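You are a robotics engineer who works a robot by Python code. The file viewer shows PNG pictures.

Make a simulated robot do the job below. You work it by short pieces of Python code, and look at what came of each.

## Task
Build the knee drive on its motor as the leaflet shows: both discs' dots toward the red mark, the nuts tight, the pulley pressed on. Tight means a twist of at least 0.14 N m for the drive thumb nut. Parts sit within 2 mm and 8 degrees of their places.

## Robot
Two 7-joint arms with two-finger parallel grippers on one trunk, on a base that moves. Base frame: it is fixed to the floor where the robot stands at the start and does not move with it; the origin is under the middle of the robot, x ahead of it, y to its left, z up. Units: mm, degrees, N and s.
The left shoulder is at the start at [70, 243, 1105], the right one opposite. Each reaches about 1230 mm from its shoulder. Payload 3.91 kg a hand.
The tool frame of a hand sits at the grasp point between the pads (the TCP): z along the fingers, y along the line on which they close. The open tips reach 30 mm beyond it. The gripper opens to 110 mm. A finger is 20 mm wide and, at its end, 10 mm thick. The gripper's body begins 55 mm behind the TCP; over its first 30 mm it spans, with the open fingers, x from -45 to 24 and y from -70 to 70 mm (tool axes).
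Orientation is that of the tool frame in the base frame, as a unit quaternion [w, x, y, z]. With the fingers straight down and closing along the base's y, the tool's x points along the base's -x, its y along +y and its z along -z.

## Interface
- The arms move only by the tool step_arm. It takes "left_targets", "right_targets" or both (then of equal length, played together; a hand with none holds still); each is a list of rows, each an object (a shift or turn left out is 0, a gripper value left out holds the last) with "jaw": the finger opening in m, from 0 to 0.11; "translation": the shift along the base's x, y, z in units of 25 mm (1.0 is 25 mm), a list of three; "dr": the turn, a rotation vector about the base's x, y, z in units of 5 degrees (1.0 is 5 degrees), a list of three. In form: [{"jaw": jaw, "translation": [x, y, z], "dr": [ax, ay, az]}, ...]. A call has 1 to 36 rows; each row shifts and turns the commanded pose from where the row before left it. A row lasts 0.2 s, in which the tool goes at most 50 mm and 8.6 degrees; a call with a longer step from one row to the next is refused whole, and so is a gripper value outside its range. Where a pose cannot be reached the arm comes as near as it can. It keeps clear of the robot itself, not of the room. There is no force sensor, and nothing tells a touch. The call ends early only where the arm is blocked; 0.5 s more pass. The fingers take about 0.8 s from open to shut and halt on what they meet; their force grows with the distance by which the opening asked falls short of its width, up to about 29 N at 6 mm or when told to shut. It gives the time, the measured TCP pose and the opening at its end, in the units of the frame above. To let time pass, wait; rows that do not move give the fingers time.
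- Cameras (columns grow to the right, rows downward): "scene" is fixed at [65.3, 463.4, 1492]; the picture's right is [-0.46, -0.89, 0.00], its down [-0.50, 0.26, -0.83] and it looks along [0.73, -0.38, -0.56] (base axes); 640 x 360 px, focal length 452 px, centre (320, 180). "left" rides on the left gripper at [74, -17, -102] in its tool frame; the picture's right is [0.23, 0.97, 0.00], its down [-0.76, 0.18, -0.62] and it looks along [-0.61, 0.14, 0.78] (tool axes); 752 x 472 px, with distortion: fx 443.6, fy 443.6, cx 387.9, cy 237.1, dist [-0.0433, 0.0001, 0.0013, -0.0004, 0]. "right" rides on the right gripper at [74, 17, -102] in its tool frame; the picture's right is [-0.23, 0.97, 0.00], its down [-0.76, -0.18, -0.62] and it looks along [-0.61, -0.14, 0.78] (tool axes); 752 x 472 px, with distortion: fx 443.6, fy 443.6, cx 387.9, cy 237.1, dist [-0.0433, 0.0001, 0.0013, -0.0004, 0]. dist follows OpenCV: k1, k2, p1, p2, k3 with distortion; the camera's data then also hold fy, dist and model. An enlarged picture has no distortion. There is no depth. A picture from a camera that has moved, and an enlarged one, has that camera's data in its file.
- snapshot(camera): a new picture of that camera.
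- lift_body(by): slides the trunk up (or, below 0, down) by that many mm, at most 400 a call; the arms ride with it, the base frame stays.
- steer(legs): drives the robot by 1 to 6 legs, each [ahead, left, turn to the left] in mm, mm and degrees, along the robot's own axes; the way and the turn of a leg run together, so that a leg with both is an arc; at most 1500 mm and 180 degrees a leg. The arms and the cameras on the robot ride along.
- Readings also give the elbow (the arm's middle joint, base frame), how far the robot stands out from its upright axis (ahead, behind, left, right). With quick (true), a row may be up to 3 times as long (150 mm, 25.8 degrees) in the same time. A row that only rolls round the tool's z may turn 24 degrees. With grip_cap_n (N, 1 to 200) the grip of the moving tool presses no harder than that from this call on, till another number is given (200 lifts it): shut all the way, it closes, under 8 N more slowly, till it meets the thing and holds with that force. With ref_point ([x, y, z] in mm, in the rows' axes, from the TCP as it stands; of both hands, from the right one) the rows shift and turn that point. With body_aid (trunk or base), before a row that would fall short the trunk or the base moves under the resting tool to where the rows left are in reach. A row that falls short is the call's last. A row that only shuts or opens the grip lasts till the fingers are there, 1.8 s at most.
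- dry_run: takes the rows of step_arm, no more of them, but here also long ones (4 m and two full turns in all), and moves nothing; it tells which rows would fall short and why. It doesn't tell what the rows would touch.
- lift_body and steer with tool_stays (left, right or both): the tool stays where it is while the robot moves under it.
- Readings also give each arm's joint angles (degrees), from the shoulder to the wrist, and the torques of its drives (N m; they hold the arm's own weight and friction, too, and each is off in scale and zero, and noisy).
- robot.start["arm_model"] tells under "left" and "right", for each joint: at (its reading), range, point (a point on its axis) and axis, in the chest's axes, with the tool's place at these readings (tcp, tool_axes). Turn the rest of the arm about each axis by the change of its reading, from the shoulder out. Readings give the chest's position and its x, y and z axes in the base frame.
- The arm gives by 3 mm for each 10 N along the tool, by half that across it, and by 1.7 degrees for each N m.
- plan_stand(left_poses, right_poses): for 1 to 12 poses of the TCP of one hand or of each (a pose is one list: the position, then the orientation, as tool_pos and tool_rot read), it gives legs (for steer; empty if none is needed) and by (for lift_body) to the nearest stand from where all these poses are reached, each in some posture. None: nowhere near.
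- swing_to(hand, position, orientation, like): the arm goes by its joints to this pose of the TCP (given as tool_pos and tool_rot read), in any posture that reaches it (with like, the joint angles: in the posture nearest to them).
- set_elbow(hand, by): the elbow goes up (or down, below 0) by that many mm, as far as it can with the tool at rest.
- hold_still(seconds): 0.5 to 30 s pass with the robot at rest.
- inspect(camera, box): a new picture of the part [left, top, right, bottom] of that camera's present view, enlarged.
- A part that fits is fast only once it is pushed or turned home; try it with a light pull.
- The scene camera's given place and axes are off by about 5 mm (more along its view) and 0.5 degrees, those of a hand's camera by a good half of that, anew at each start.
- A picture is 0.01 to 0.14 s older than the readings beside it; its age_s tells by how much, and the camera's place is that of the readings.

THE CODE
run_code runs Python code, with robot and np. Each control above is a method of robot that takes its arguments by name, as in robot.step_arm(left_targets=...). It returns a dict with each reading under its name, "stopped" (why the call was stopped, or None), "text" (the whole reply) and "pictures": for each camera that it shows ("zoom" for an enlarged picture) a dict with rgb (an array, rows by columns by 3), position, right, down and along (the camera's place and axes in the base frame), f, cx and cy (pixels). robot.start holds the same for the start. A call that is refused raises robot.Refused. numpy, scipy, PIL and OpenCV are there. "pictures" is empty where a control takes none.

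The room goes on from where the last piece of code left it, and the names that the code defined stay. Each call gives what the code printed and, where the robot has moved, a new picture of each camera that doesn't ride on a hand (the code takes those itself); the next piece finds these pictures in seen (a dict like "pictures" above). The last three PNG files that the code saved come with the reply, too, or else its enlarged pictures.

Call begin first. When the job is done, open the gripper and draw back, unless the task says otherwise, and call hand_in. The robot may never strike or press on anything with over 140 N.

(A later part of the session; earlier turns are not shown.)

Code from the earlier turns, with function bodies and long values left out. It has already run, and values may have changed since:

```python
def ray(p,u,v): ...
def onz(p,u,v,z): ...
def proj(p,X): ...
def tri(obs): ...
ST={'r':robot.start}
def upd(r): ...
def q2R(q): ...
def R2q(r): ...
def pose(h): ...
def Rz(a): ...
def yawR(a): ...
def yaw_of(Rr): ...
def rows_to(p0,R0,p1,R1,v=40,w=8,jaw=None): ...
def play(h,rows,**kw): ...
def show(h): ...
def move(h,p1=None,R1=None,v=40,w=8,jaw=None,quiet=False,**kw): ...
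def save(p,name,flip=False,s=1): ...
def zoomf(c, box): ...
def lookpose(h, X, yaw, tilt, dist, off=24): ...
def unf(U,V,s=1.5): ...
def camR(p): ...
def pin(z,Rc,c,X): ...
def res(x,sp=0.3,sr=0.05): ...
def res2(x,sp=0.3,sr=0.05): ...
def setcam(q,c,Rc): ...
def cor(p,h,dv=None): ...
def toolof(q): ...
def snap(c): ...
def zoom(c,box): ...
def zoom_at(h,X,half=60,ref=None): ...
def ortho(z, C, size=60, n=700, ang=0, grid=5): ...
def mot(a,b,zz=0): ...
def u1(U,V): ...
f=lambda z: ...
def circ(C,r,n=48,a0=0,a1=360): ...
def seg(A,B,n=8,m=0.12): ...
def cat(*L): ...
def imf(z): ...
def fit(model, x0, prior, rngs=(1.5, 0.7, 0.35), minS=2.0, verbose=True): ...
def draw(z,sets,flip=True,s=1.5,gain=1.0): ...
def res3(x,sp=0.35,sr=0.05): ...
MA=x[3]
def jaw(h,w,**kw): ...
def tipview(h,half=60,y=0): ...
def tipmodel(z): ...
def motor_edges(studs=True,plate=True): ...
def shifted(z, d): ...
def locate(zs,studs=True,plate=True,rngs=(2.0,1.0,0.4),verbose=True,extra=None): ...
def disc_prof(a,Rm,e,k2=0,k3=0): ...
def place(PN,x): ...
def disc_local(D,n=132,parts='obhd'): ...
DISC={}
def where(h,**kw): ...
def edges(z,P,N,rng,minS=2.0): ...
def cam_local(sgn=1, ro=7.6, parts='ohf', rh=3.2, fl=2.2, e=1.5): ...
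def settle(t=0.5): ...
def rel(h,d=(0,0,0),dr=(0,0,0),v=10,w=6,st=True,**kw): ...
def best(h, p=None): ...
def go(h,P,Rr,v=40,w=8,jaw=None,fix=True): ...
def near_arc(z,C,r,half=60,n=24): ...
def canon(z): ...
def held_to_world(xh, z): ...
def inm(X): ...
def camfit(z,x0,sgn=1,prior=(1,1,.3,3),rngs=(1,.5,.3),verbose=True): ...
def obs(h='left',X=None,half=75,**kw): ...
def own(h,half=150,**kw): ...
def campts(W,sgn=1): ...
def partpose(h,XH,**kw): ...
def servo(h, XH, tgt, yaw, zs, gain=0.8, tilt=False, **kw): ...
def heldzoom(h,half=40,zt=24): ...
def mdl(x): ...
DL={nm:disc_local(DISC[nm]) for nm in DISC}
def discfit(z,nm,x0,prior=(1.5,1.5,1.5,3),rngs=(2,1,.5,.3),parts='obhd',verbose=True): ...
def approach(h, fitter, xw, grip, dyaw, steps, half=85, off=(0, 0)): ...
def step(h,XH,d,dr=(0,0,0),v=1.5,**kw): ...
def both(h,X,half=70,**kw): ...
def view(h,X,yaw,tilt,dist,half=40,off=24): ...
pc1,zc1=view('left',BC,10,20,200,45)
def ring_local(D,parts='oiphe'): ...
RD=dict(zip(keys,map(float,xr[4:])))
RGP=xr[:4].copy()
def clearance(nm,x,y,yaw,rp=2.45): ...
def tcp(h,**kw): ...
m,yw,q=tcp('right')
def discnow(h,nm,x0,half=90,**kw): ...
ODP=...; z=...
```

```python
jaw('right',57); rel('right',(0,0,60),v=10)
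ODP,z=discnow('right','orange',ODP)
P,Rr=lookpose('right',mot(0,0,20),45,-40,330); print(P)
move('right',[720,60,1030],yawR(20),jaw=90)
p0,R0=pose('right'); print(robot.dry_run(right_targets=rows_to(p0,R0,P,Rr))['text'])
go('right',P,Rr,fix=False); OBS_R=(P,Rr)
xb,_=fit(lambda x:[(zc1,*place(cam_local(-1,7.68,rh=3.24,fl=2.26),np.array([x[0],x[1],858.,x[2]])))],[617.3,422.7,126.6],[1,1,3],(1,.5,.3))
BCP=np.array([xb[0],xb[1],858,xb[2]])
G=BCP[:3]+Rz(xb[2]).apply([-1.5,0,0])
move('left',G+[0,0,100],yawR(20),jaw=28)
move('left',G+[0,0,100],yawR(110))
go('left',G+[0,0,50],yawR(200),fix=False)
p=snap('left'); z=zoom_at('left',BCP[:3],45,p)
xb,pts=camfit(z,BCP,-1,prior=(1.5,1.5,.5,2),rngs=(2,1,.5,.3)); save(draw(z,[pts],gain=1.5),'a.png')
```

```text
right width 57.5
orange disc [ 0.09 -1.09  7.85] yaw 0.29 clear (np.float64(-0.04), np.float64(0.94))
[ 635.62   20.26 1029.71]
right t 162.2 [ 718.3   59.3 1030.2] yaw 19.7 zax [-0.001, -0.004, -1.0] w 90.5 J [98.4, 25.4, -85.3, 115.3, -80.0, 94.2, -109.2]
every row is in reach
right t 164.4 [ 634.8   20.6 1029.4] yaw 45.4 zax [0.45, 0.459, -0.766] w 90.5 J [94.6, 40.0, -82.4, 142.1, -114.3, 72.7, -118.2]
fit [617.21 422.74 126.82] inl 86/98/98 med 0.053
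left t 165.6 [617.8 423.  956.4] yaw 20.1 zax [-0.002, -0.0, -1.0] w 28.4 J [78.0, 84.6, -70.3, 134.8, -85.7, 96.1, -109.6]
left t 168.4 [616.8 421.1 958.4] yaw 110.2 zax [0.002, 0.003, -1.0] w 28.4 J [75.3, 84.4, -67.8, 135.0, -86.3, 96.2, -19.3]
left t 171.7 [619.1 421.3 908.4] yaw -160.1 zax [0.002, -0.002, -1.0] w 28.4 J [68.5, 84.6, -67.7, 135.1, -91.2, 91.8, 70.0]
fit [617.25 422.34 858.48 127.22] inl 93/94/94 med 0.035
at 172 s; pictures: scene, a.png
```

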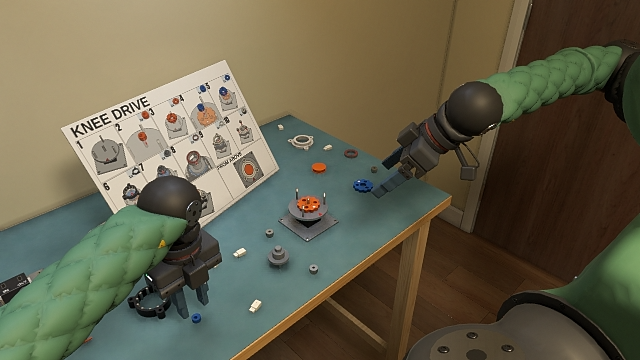

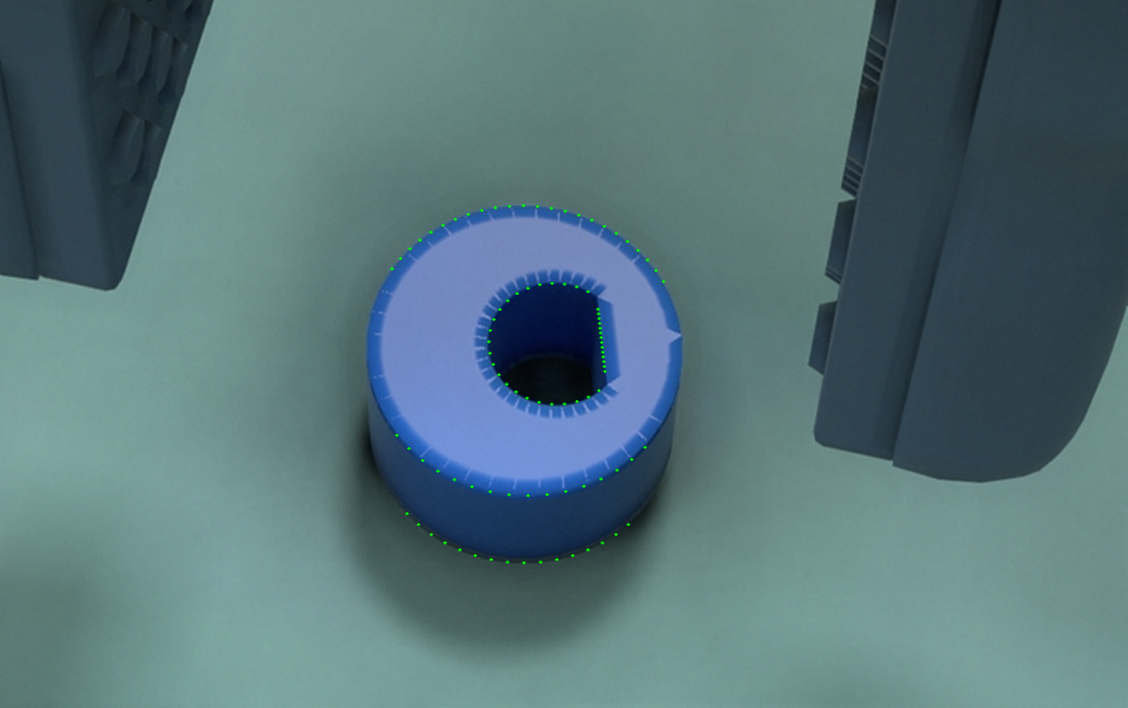

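```python
xb,z=approach('left',lambda z,x:camfit(z,x,-1,prior=(1.5,1.5,.8,2),rngs=(2,1,.5,.3),verbose=False)[0],xb,23.6,73,[12,3,0,None],half=45,off=(-.44,-1.43))
show('left')
jaw('left',0,grip_cap_n=18); settle()
rel('left',(0,0,25),v=10)
zc=heldzoom('left',40)
XH,pts=camfit(zc,[.44,-1.43,-23.6,-73],-1,prior=(1,1,.3,2),rngs=(1.5,1,.5,.3)); save(draw(zc,[pts],gain=1.3),'a.png')
```

```text
in tool [-2.66 -2.   49.32] yaw 360.3467258326914
  in tool [-1.47 -0.79 36.46] yaw 362.30387808272303
  in tool [ 0.18 -1.81 26.03] yaw 360.3879445167165
  in tool [-0.61 -1.26 24.8 ] yaw 361.5450282750228
left t 175.3 [616.7 420.7 883.5] yaw -156.8 zax [-0.007, 0.007, -1.0] w 28.4 J [66.3, 84.4, -69.0, 135.2, -93.7, 90.2, 73.5]
left width 14.6
fit [  0.72  -1.4  -23.79 -76.41] inl 76/94/94 med 0.048
at 179 s; pictures: scene, a.png
```

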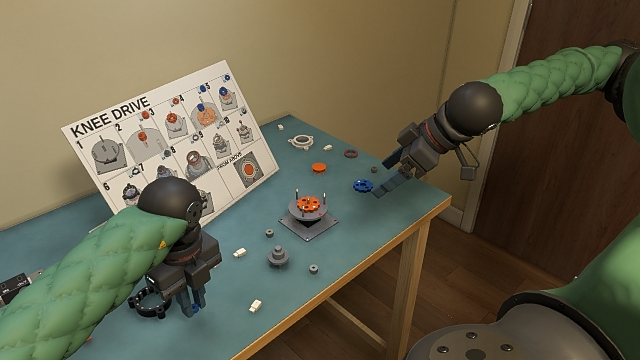

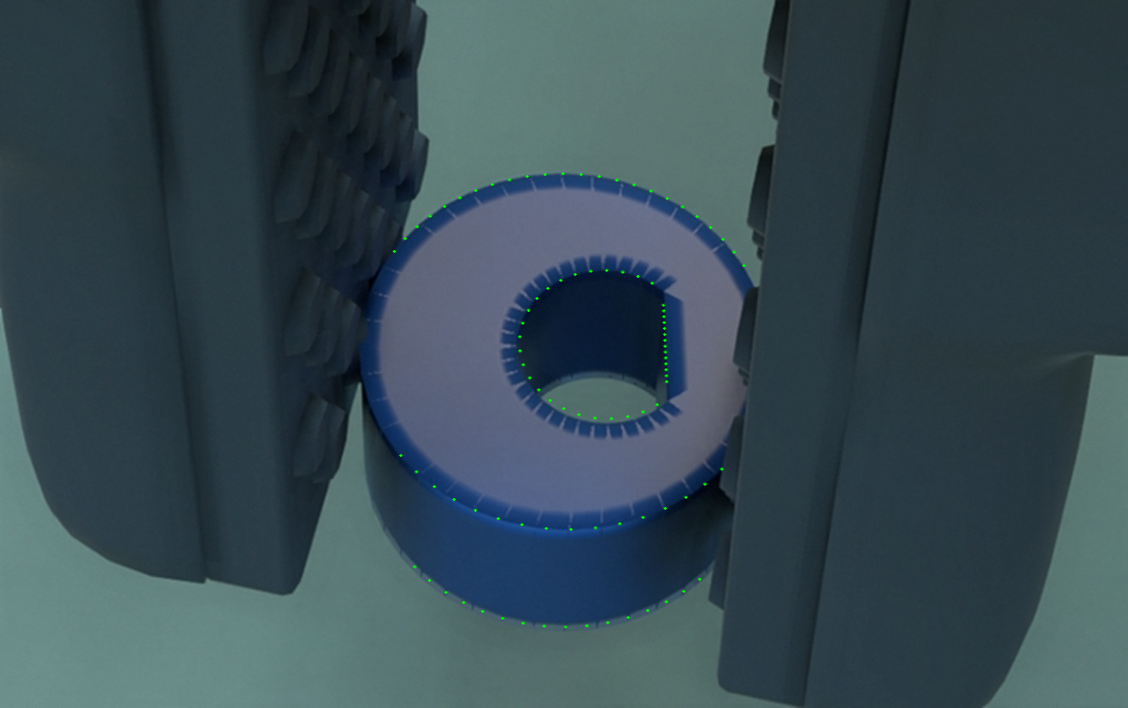

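```python
yw=(MA-90)-XH[3]; print(yw)
T=mot(0,0,22+6+8)-Rz(yw).apply(XH[:3])
move('left',[630,400,990],yawR(180))
move('left',[700,290,990],yawR(90))
go('left',T+[0,0,20],yawR(yw),fix=False)
W,q=servo('left',XH,(0,0),-90,[42,36,33,31.3],tilt=False)
o=obs('right',half=50)
save(draw(q,[motor_edges()[0],campts(W,-1)]),'b.png'); save(draw(o,[motor_edges()[0],campts(W,-1)],gain=1.3),'c.png')
```

```text
3.187524800173449
left t 179.6 [628.3 398.7 992.4] yaw -180.0 zax [0.002, 0.002, -1.0] w 14.6 J [73.3, 80.2, -60.8, 134.2, -83.6, 101.0, 53.8]
left t 182.5 [702.1 290.4 987.8] yaw 89.7 zax [-0.0, -0.003, -1.0] w 14.6 J [77.0, 62.8, -64.0, 128.2, -86.1, 104.8, -25.8]
left t 185.7 [766.5 132.6 973.7] yaw 3.4 zax [-0.002, -0.008, -1.0] w 14.6 J [84.2, 44.2, -75.0, 119.2, -88.8, 101.0, -102.0]
at [ 0.53 -2.37 55.43] yaw err -0.43 tilt [-0.44 -0.04]
at [ 0.88  1.03 42.04] yaw err 0.06 tilt [-0.42  0.09]
at [ 0.88  0.74 35.91] yaw err 0.07 tilt [-0.46  0.04]
at [-0.14 -0.15 33.28] yaw err 0.06 tilt [-0.41  0.06]
at [-0.03 -0.53 31.13] yaw err 0.06 tilt [-0.44  0.03]
fit [-0.23 -0.17 -0.92  0.02  0.1   0.02] inl 134/151/192 med 0.021
at 191 s; pictures: scene, b.png, c.png
```

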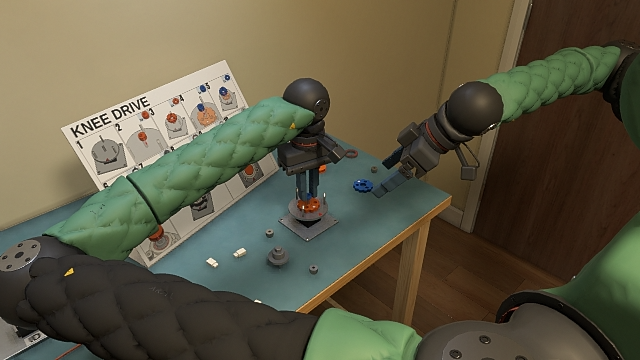

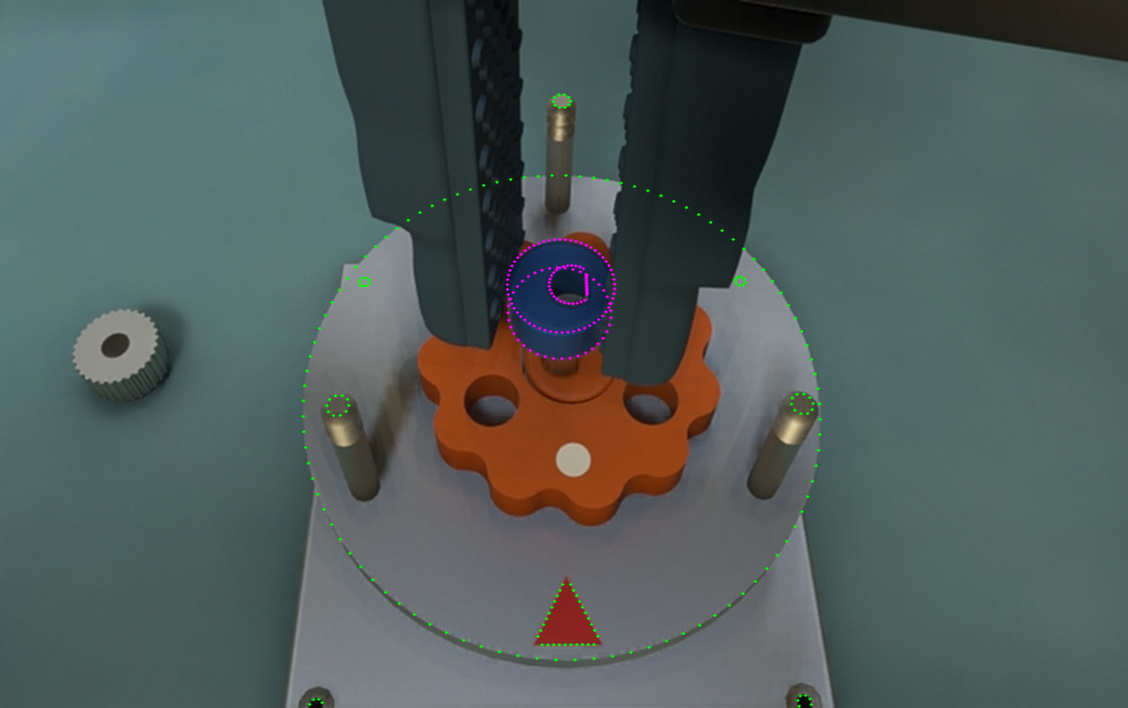

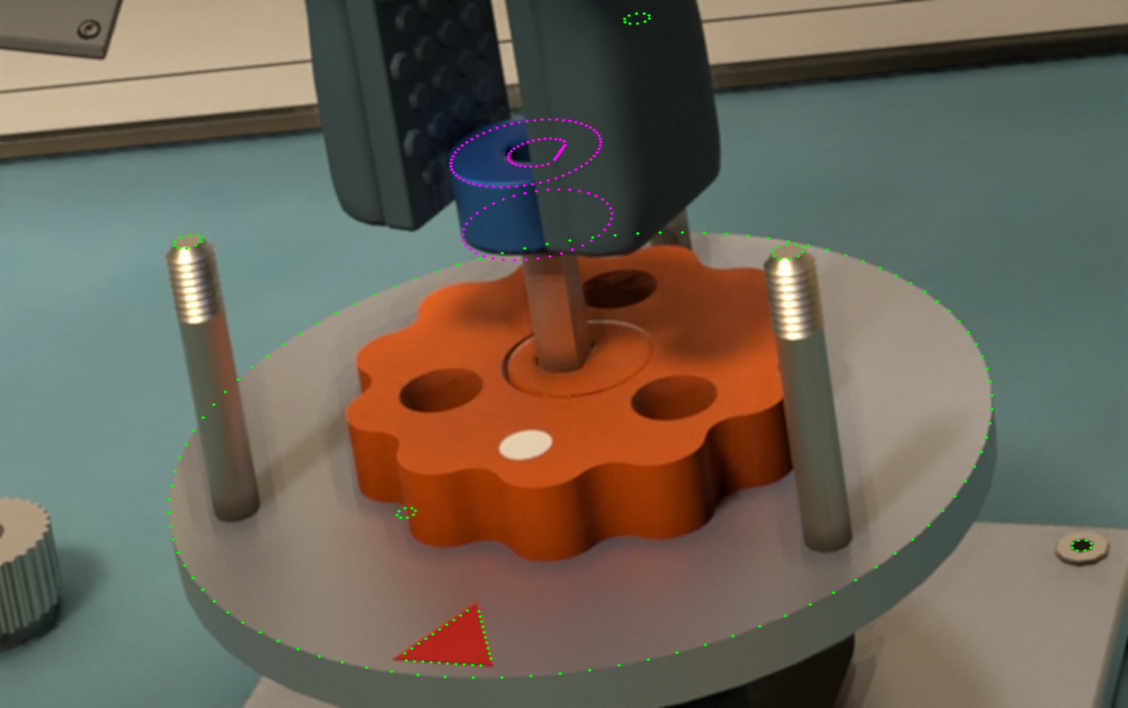

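```python
W,q=step('left',XH,[0.1,0.4,-1.5])
W,q=step('left',XH,[0,0,-4])
zc=heldzoom('left'); save(draw(zc,[campts(XH,-1)],gain=1.5),'a.png')
```

```text
step [0.1, 0.4, -1.5] -> [ 0.1   0.52 30.08] yaw -90.06 tilt [-0.46  0.02]
step [0, 0, -4] -> [ 0.44  0.34 26.16] yaw -90.08 tilt [-0.48  0.  ]
at 194 s; pictures: scene, a.png
```

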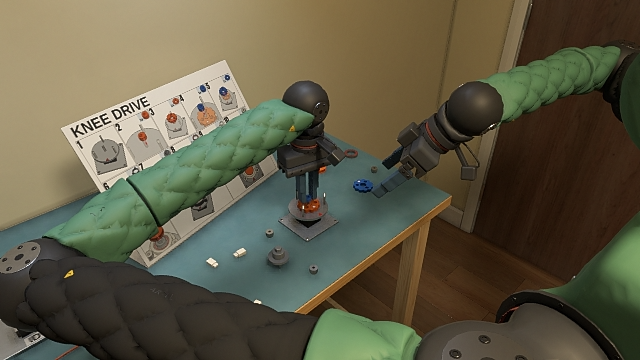

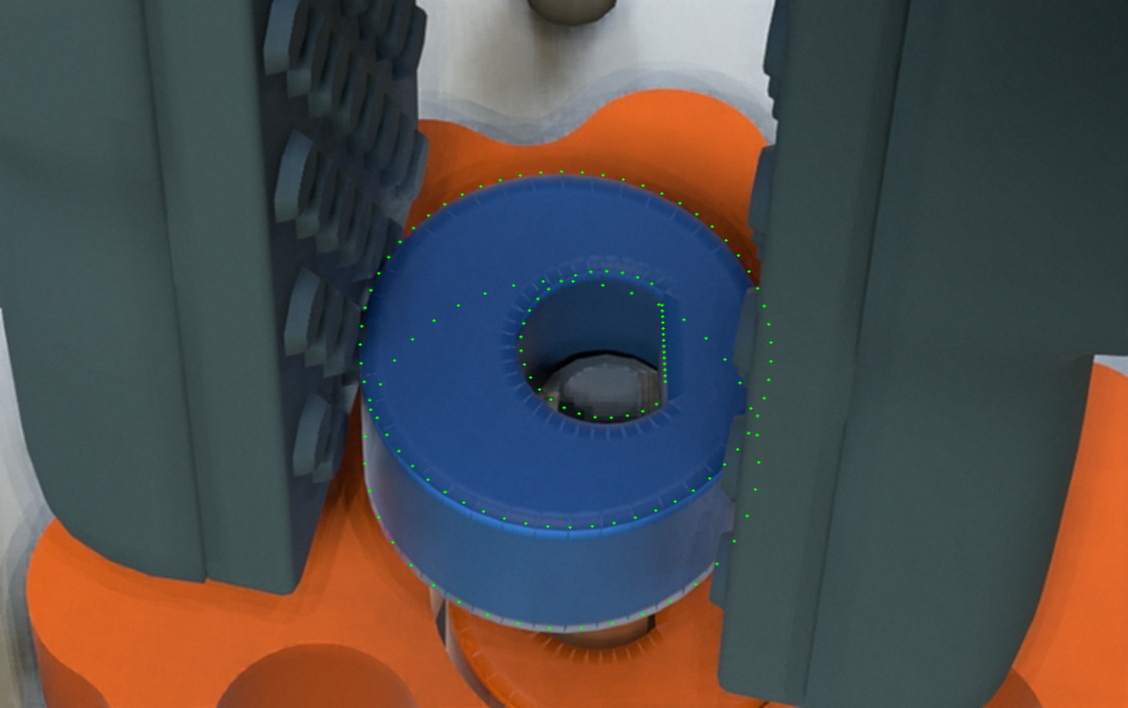

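```python
W,q=step('left',XH,[-.3,-.3,-5],v=2.5)
W,q=step('left',XH,[-0.7*inm(W)[0],-0.7*inm(W)[1],16.6-inm(W)[2]],v=2)
W,q=step('left',XH,[0,0,-2])
rel('left',(0,0,0.6))
jaw('left',25); rel('left',(0,0,45),v=10)
zs=both('left',mot(0,0,12),70)
o=obs('right',half=50)
def camboth(zz,x0):
    def mdl(x):
        return [(z,*cat(circ(x[:3]-[0,0,.15],7.76,40),near_arc(z,x[:3]-[0,0,7.8],7.76,50,16))) for z in zz]
    xc,_=fit(mdl,x0,[1,1,1],(1,.5,.3)); print(inm(xc)); return xc,mdl(xc)
xc,mm=camboth([zs[1],o],mot(0,1.5,15.8)); BCAM=inm(xc)
xd=discfit(zs[1],'orange',ODP,(1,1,.15,2),parts='ohd'); print(inm(xd),xd[3]-MA,clearance('orange',*inm(xd)[:2],xd[3]-MA))
save(draw(zs[1],[mm[0][1],place(DL['orange'],xd)[0]]),'a.png'); save(draw(o,[mm[1][1],place(DL['orange'],xd)[0]],gain=1.3),'c.png')
```

```text
step [-0.3, -0.3, -5] -> [ 0.26 -0.03 21.69] yaw -90.03 tilt [-0.38 -0.16]
step [np.float64(-0.1842069043731052), np.float64(0.02247091307740933), np.float64(-5.093155430769933)] -> [ 0.33  0.1  16.09] yaw -90.06 tilt [-0.47 -0.01]
step [0, 0, -2] -> [ 0.27  0.07 15.26] yaw -89.96 tilt [-0.15 -0.08]
left width 24.5
fit [-0.71  0.73 -0.47 -0.07 -0.    0.2 ] inl 173/214/384 med 0.039
fit [-0.22 -0.21 -0.91  0.01  0.09  0.02] inl 147/165/192 med 0.022
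fit [765.85 133.26 910.44] inl 90/111/112 med 0.052
[-0.25  1.58 15.87]
fit [766.97 130.84 902.45  17.1 ] inl 188/192/208 med 0.035
[ 0.13 -1.05  7.88] 0.32475370830788464 (np.float64(-0.09), np.float64(0.96))
at 202 s; pictures: scene, a.png, c.png
```

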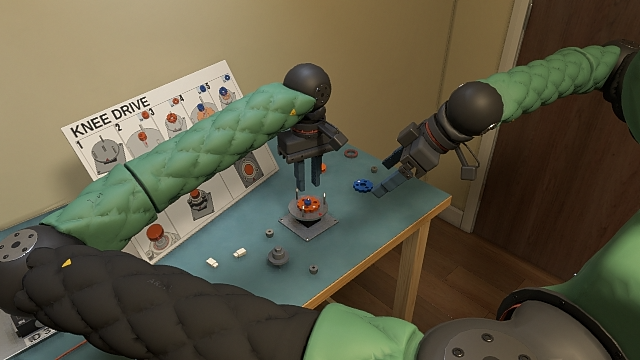

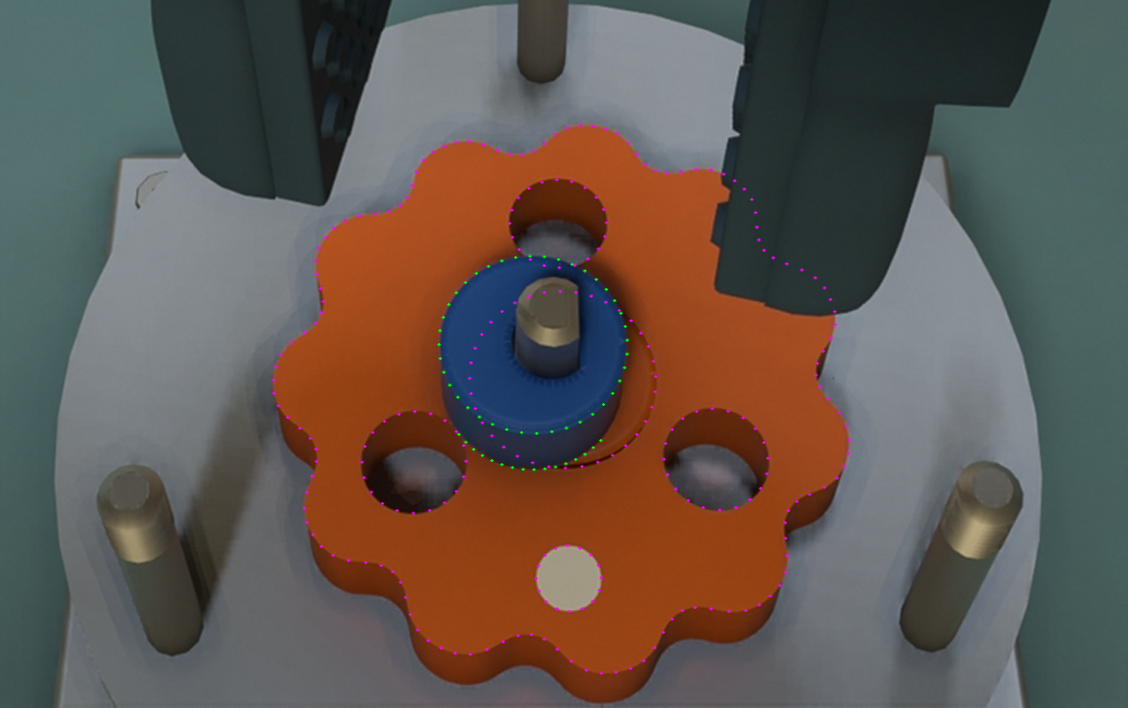

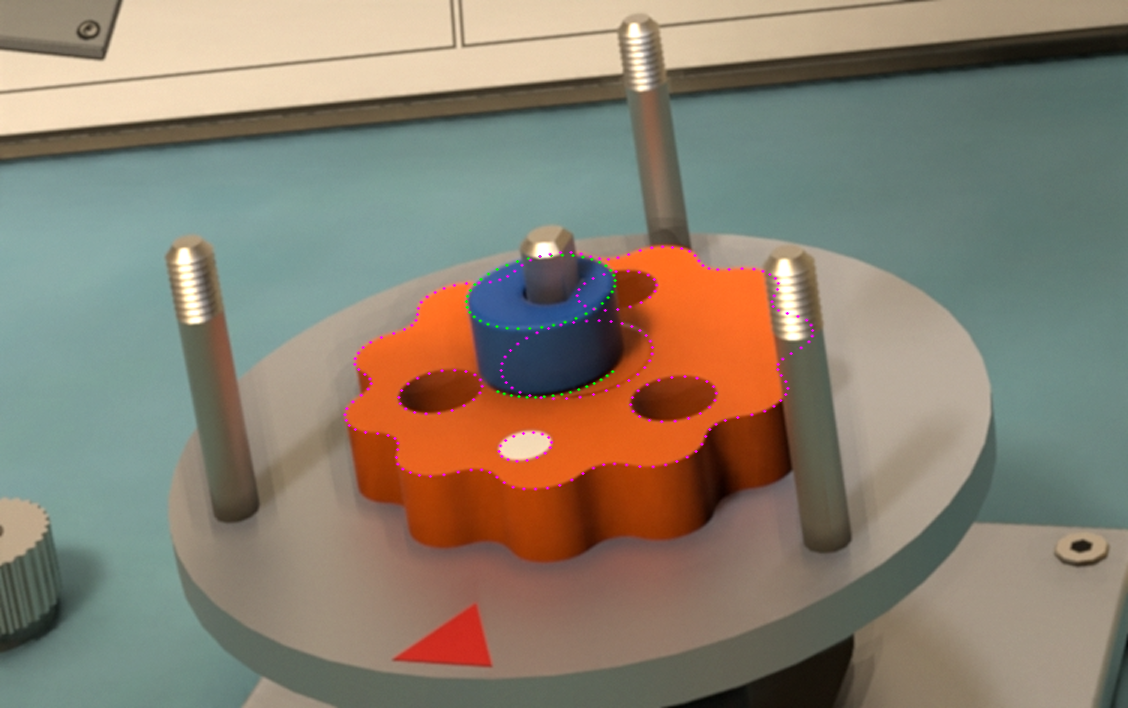

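```python
ODP=xd.copy()
move('left',[720,220,1040],yawR(-10),jaw=90)
P,Rr=lookpose('left',mot(0,0,20),-38,-40,340); OBS_L=(P,Rr); print(P)
p0,R0=pose('left'); print(robot.dry_run(left_targets=rows_to(p0,R0,P,Rr))['text'])
move('right',[740,-20,1010],yawR(0),jaw=62)
go('left',P,Rr,fix=False)
move('right',[800,-47,980],yawR(-86))
go('right',[824.8,-46.8,925],yawR(-172.4),fix=False)
p=snap('right'); z=zoom_at('right',[824.8,-46.8,858],85,p)
xd=discfit(z,'blue',[824.8,-46.8,858,-172.4],(2,2,2,3),rngs=(3,2,1,.5,.3)); P,Rr=toolof(z); print(P,Rr.inv().apply(xd[:3]-P))
save(draw(z,[place(DL['blue'],xd)[0]]),'a.png')
```

```text
left t 202.8 [ 717.6  220.7 1042. ] yaw -10.6 zax [-0.0, -0.004, -1.0] w 89.8 J [88.6, 55.3, -73.1, 125.5, -81.7, 102.8, -119.5]
[ 615.36  231.54 1034.68]
left hand would fall short: row 6, 7 (row 6: joint 4 at its end (1 is at the shoulder); short by 11.0 mm and 5.0 degrees; the last pose is in reach with the trunk moved by -150.0 mm; with body_aid the robot looks for a place from which the rows are in reach)
right t 204.8 [ 743.   -19.8 1009.4] yaw 0.1 zax [-0.0, 0.004, -1.0] w 62.5 J [95.5, 34.0, -85.4, 117.9, -82.9, 94.2, -95.9]
left t 207.6 [ 641.9  227.9 1037.8] yaw -31.5 zax [0.419, -0.286, -0.862] w 89.8 J [81.3, 70.3, -65.4, 144.8, -98.4, 78.5, -136.0]
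right t 210.3 [799.7 -46.2 979.1] yaw -86.3 zax [0.003, -0.006, -1.0] w 62.5 J [96.4, 35.2, -89.8, 111.8, -84.3, 91.6, -17.1]
right t 213.4 [825.3 -48.3 926.1] yaw -172.1 zax [0.002, 0.0, -1.0] w 62.5 J [95.7, 34.6, -94.4, 109.0, -86.6, 87.1, 66.1]
fit [ 824.43  -47.15  859.37 -172.45] inl 244/244/244 med 0.019
[824.63 -48.04 926.97] [-0.3  -0.99 67.6 ]
at 213 s; pictures: scene, a.png
```

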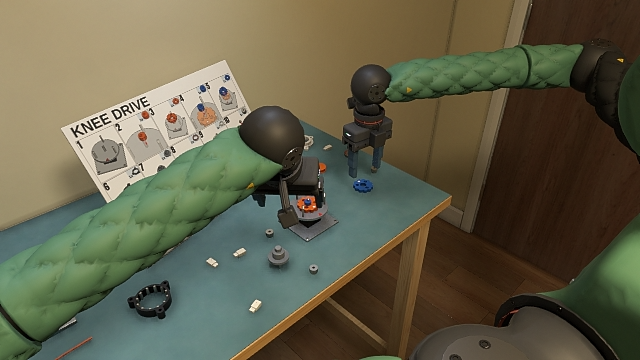

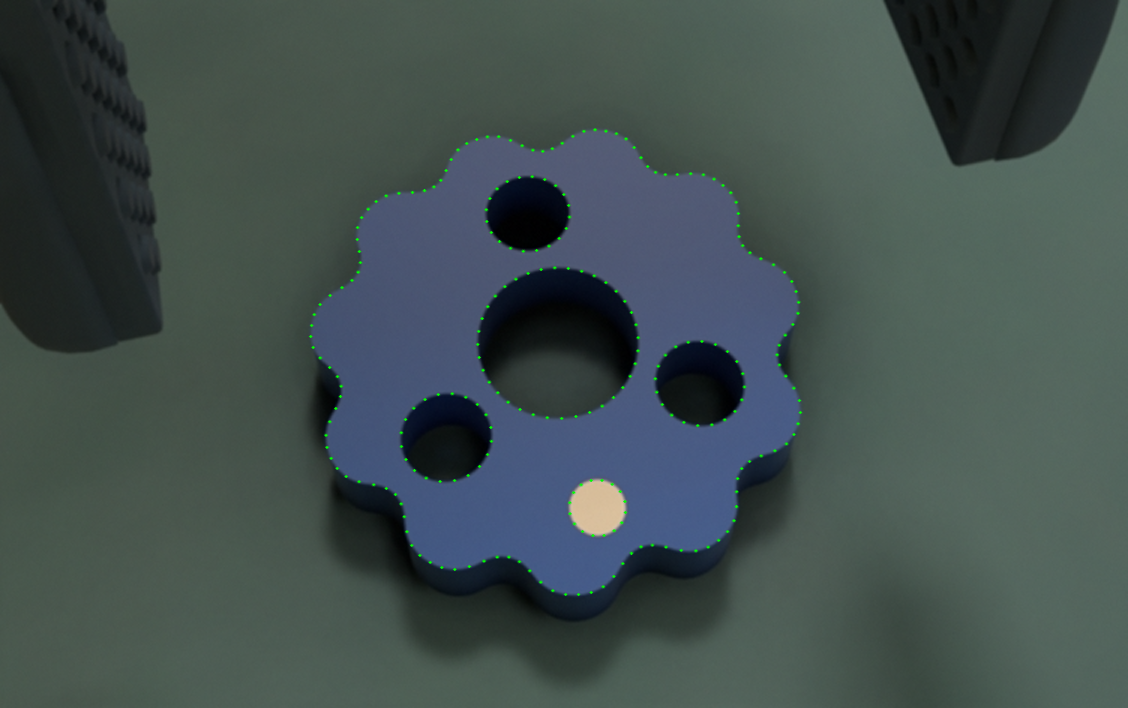

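```python
OBS_L=lookpose('left',mot(0,0,20),-53,-37,335)
p0,R0=pose('left'); t=robot.dry_run(left_targets=rows_to(p0,R0,*OBS_L))['text']; print(t)
if 'every row' not in t: OBS_L=lookpose('left',mot(0,0,20),-48,-40,330)
go('left',*OBS_L,fix=False)
xd,z=approach('right',lambda z,x:discfit(z,'blue',x,verbose=False),xd,23.6,0,[12,3,0,None],off=(0,0.3))
jaw('right',0,grip_cap_n=18); settle()
rel('right',(0,0,25),v=10)
zc=heldzoom('right',100)
XH=discfit(zc,'blue',[0,0,-23.6,0,0,0],(1.5,1.5,1.5,3,2,2)); save(draw(zc,[place(DL['blue'],XH)[0]]),'b.png')
```

```text
every row is in reach
left t 215.7 [ 652.5  260.2 1041. ] yaw -52.8 zax [0.362, -0.48, -0.799] w 89.8 J [79.9, 78.7, -64.6, 140.9, -86.2, 64.8, -169.1]
  in tool [-0.33 -0.97 67.54] yaw -0.3762847939270273
  in tool [ 0.18  0.66 36.23] yaw 0.12256073565632164
  in tool [ 0.26 -0.12 25.66] yaw 0.13205908239842756
  in tool [-0.28 -0.07 23.54] yaw 0.14856067201418455
right width 47.2
fit [  0.59   0.65 -23.7    0.11   0.4    0.14] inl 232/242/244 med 0.017
at 223 s; pictures: scene, b.png
```

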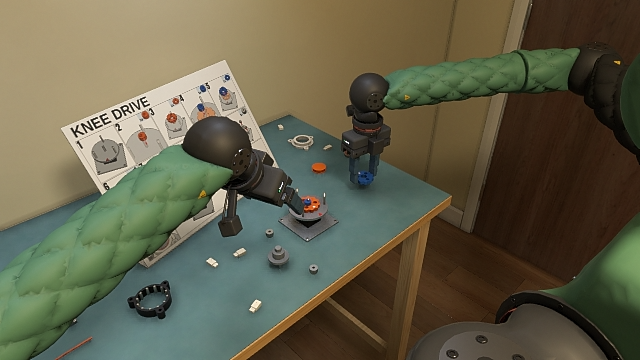

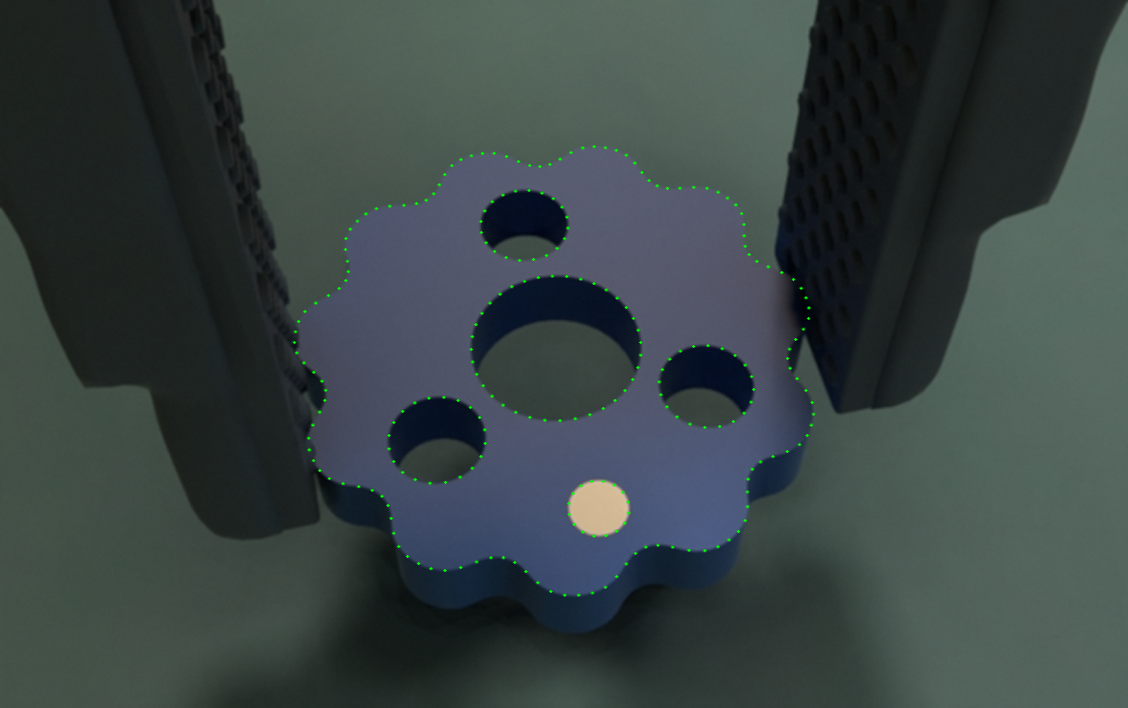

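```python
yw=MA-XH[3]
T=mot(BCAM[0],BCAM[1],45)-Rz(yw).apply(XH[:3])
move('right',[810,-30,T[2]+15],yawR(-110))
move('right',[790,0,T[2]+15],yawR(-20))
go('right',T+[0,0,5],yawR(yw),fix=False)
TG=(-0.15,1.5)
W,q=servo('right',XH,TG,0,[42,35],tilt=True)
W,q=servo('right',XH,TG,0,[30,27.5,25.5],gain=.6)
o=obs(half=60)
save(draw(o,[motor_edges()[0],place(DL['blue'],W)[0]]),'c.png')
```

```text
right t 224.8 [808.2 -27.7 979.4] yaw -110.0 zax [-0.003, -0.002, -1.0] w 47.2 J [96.9, 33.2, -90.4, 109.8, -83.7, 91.0, 6.5]
right t 227.6 [790.5  -2.4 978.7] yaw -20.0 zax [-0.006, 0.003, -1.0] w 47.2 J [95.3, 30.9, -88.0, 110.6, -84.1, 92.5, -80.1]
right t 229.6 [765.  133.1 968.4] yaw 16.7 zax [-0.002, -0.002, -1.0] w 47.2 J [93.7, 17.3, -87.6, 105.5, -86.0, 92.3, -108.4]
at [ 0.1   1.93 49.22] yaw err 0.05 tilt [0.27 0.33]
at [ 0.23  1.47 42.44] yaw err 0.07 tilt [0.26 0.31]
at [ 0.27  1.59 35.41] yaw err 0.07 tilt [-0.05 -0.01]
at [ 0.27  1.6  35.41] yaw err 0.07 tilt [-0.05 -0.  ]
at [ 0.56  1.26 29.09] yaw err 0.04 tilt [-0.04 -0.03]
at [-0.09  1.82 26.75] yaw err 0.07 tilt [-0.04 -0.07]
at [-0.07  1.81 26.72] yaw err 0.07 tilt [-0.04 -0.06]
fit [-0.04  1.81 -1.39  0.01  0.04  0.13] inl 133/155/192 med 0.030
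at 236 s; pictures: scene, c.png
```

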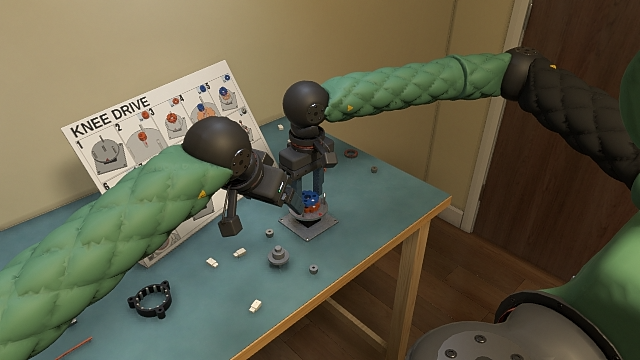

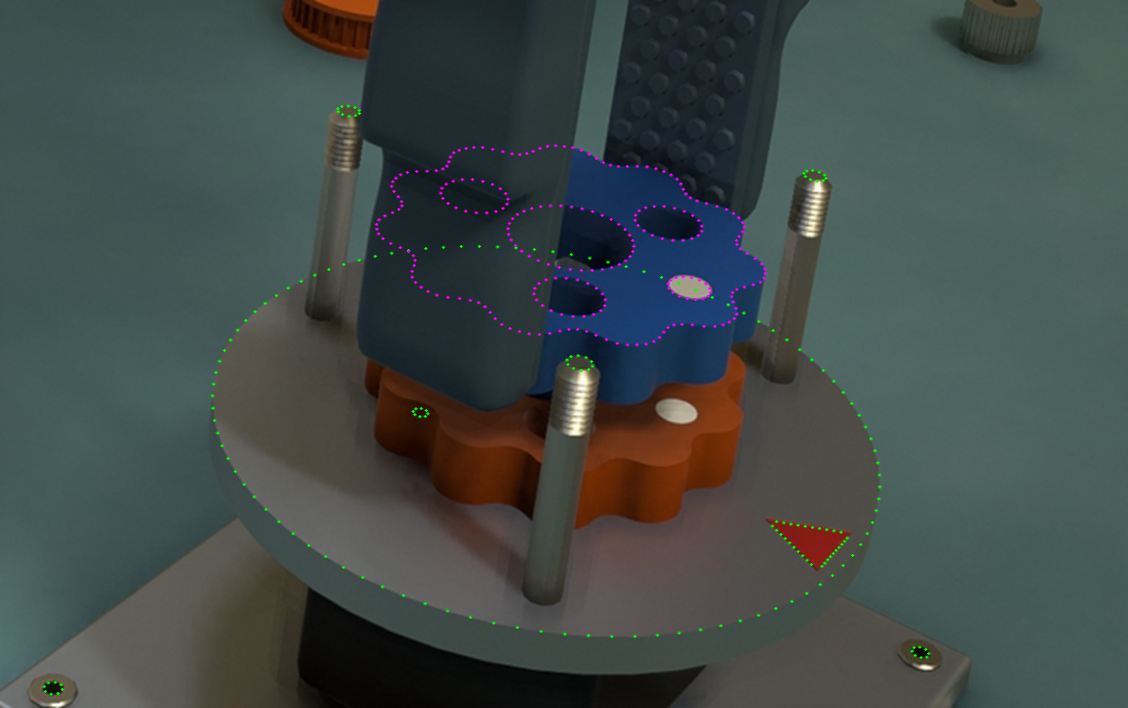

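```python
W,q=step('right',XH,[0,0,-2])
W,q=step('right',XH,[.5*(TG[0]-inm(W)[0]),.5*(TG[1]-inm(W)[1]),-3.5])
zc=heldzoom('right',100)
X2=discfit(zc,'blue',XH,(1.5,1.5,1.5,3,2,2)); save(draw(zc,[place(DL['blue'],XH)[0]]),'b.png')
```

```text
step [0, 0, -2] -> [ 0.62  1.58 24.21] yaw -0.03 tilt [-0.02 -0.03]
step [np.float64(-0.38739853156384196), np.float64(-0.039246218029698965), -3.5] -> [-0.15  1.11 20.78] yaw -0.04 tilt [-0.03 -0.03]
fit [  0.65   0.63 -23.81   0.12   0.41   0.24] inl 234/242/244 med 0.028
at 238 s; pictures: scene, b.png
```

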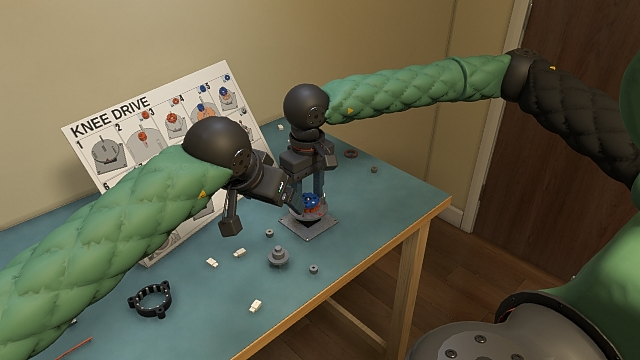

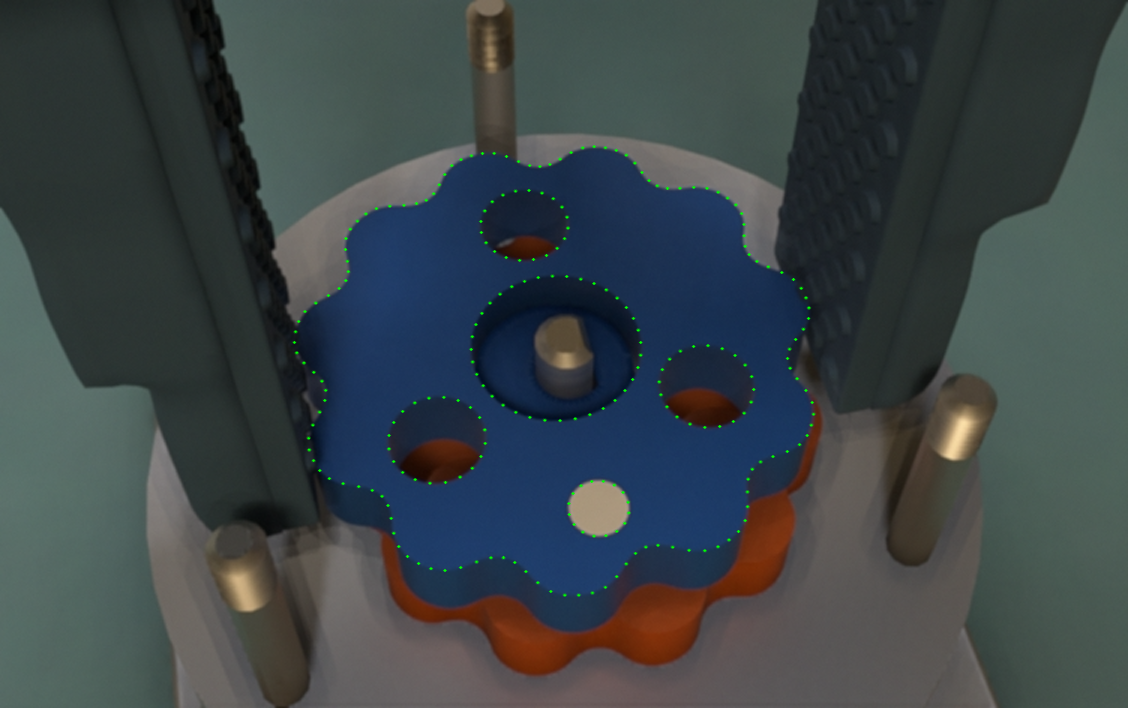

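```python
TG=(0.0,1.55)
W,q=step('right',XH,[.6*(TG[0]-inm(W)[0]),.6*(TG[1]-inm(W)[1]),-2.0])
W,q=step('right',XH,[.6*(TG[0]-inm(W)[0]),.6*(TG[1]-inm(W)[1]),16.5-inm(W)[2]])
save(q,'a.png',True)
```

```text
step [np.float64(0.08853430379483662), np.float64(0.2662564682246802), -2.0] -> [-0.63  1.71 18.2 ] yaw -0.06 tilt [-0.08 -0.07]
step [np.float64(0.3790225825586187), np.float64(-0.09628473729222695), np.float64(-1.6970273548613477)] -> [-0.09  1.57 16.68] yaw -0.05 tilt [-0.06 -0.03]
at 241 s; pictures: scene, a.png
```

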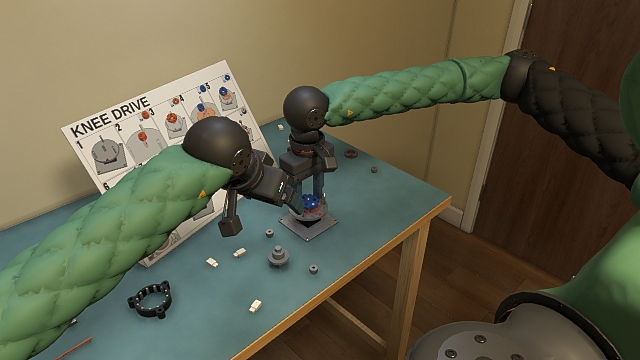

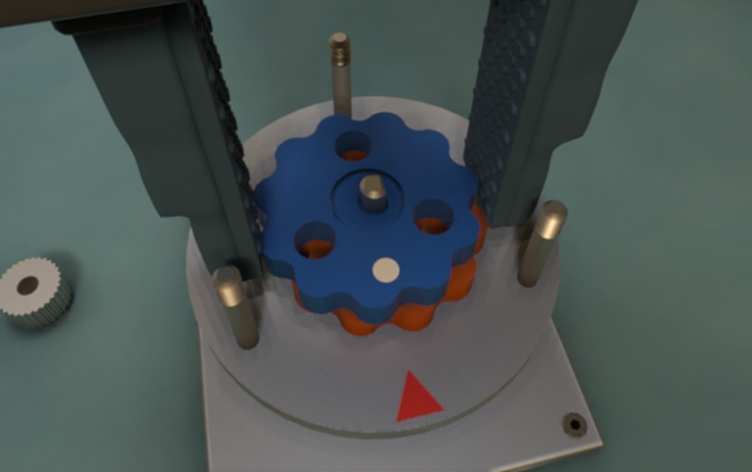

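```python
jaw('right',55); settle()
rel('right',(0,0,45),v=8)
BDP,z=discnow('right','blue',np.array([*mot(0,1.5,15.9),MA]),half=75)
save(draw(z,[place(DL['blue'],BDP)[0],place(disc_local(DISC['orange'],parts='o'),ODP)[0]]),'a.png')
o=obs(half=60); save(draw(o,[place(DL['blue'],BDP)[0],place(disc_local(DISC['orange'],parts='o'),ODP)[0]],gain=1.3),'c.png')
```

```text
right width 55.5
blue disc [ 0.42  1.41 15.89] yaw -0.03 clear (np.float64(0.02), np.float64(0.54))
fit [-0.    1.97 -1.36  0.01  0.05  0.14] inl 135/154/192 med 0.028
at 244 s; pictures: scene, a.png, c.png
```

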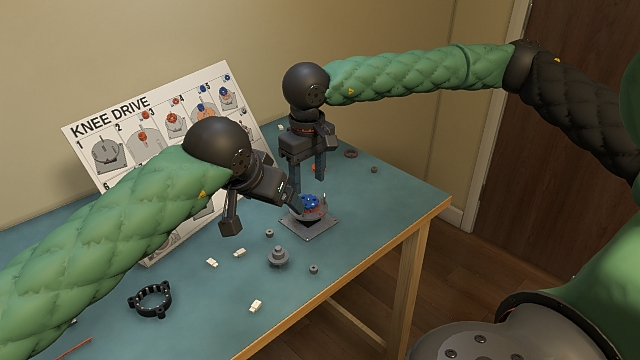

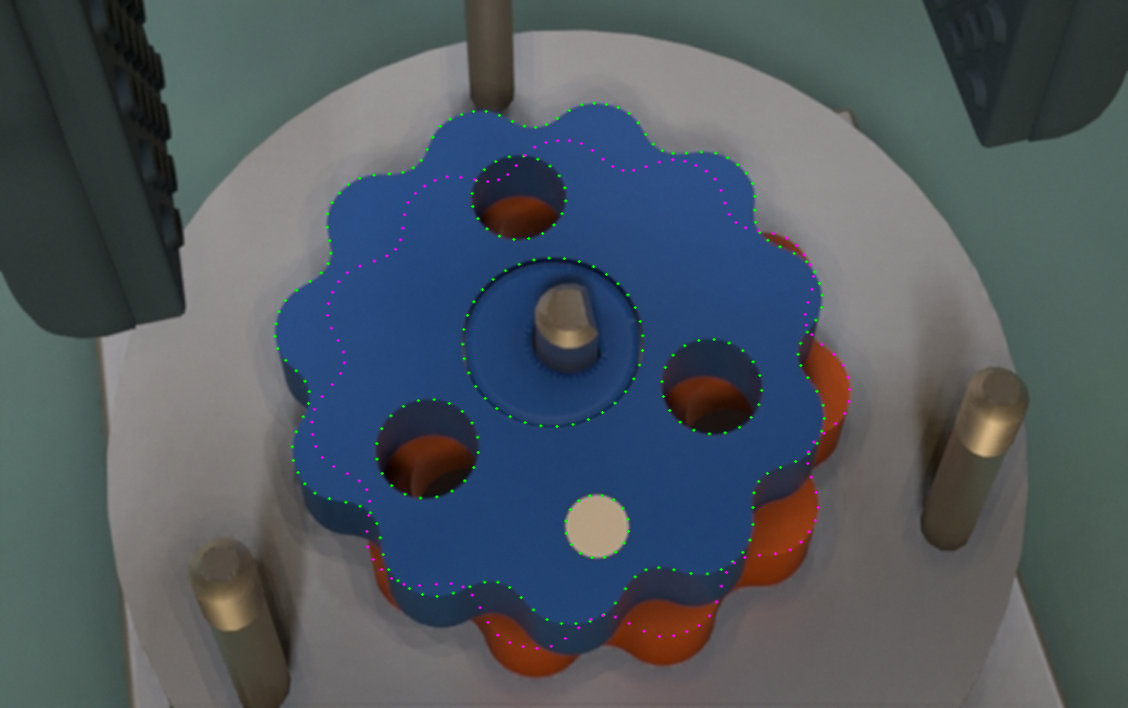

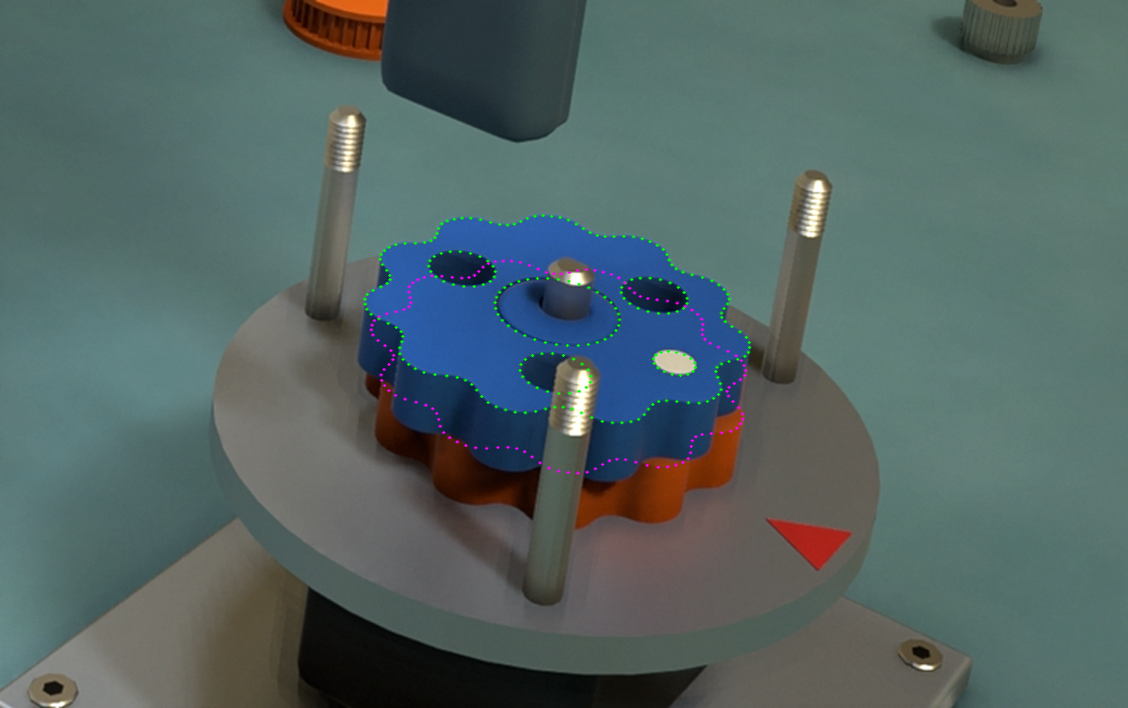

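```python
move('right',[720,60,1030],yawR(20),jaw=90)
go('right',*OBS_R,fix=False)
RL=ring_local(RD)
def ringfit(z,x0,prior=(1.5,1.5,1.5,2),rngs=(2,1,.5,.3),verbose=True):
    x,_=fit(lambda x:[(z,*place(RL,x))],x0,prior,rngs,minS=1.0,verbose=verbose); return x
move('left',[660,400,1020],yawR(10),jaw=78)
go('left',RGP[:3]+[0,0,70],yawR(70.9),fix=False)
p=snap('left'); z=zoom_at('left',RGP[:3],115,p)
xr=ringfit(z,RGP,rngs=(2.5,1.5,.8,.4,.3)); P,Rr=toolof(z); print(P,Rr.inv().apply(xr[:3]-P))
save(draw(z,[place(RL,xr)[0]],gain=1.4),'a.png')
```

```text
right t 245.0 [ 719.5   59.7 1028.8] yaw 20.0 zax [0.005, 0.005, -1.0] w 90.4 J [96.9, 25.3, -83.8, 115.1, -81.1, 95.1, -109.5]
right t 247.1 [ 637.1   20.5 1031.4] yaw 44.8 zax [0.454, 0.448, -0.77] w 90.4 J [92.1, 39.4, -80.2, 141.9, -114.9, 75.1, -118.8]
left t 249.5 [ 659.2  400.7 1019.2] yaw 10.0 zax [0.002, -0.002, -1.0] w 77.8 J [81.7, 77.7, -67.2, 130.0, -82.2, 102.3, -117.2]
left t 252.4 [686.2 480.8 936.7] yaw 70.5 zax [-0.006, -0.002, -1.0] w 77.8 J [73.5, 83.0, -69.7, 124.1, -89.5, 94.3, -68.6]
fit [687.61 479.83 868.33  70.94] inl 302/306/306 med 0.018
[686.99 480.92 936.93] [ 0.46 -1.27 68.6 ]
at 252 s; pictures: scene, a.png
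```

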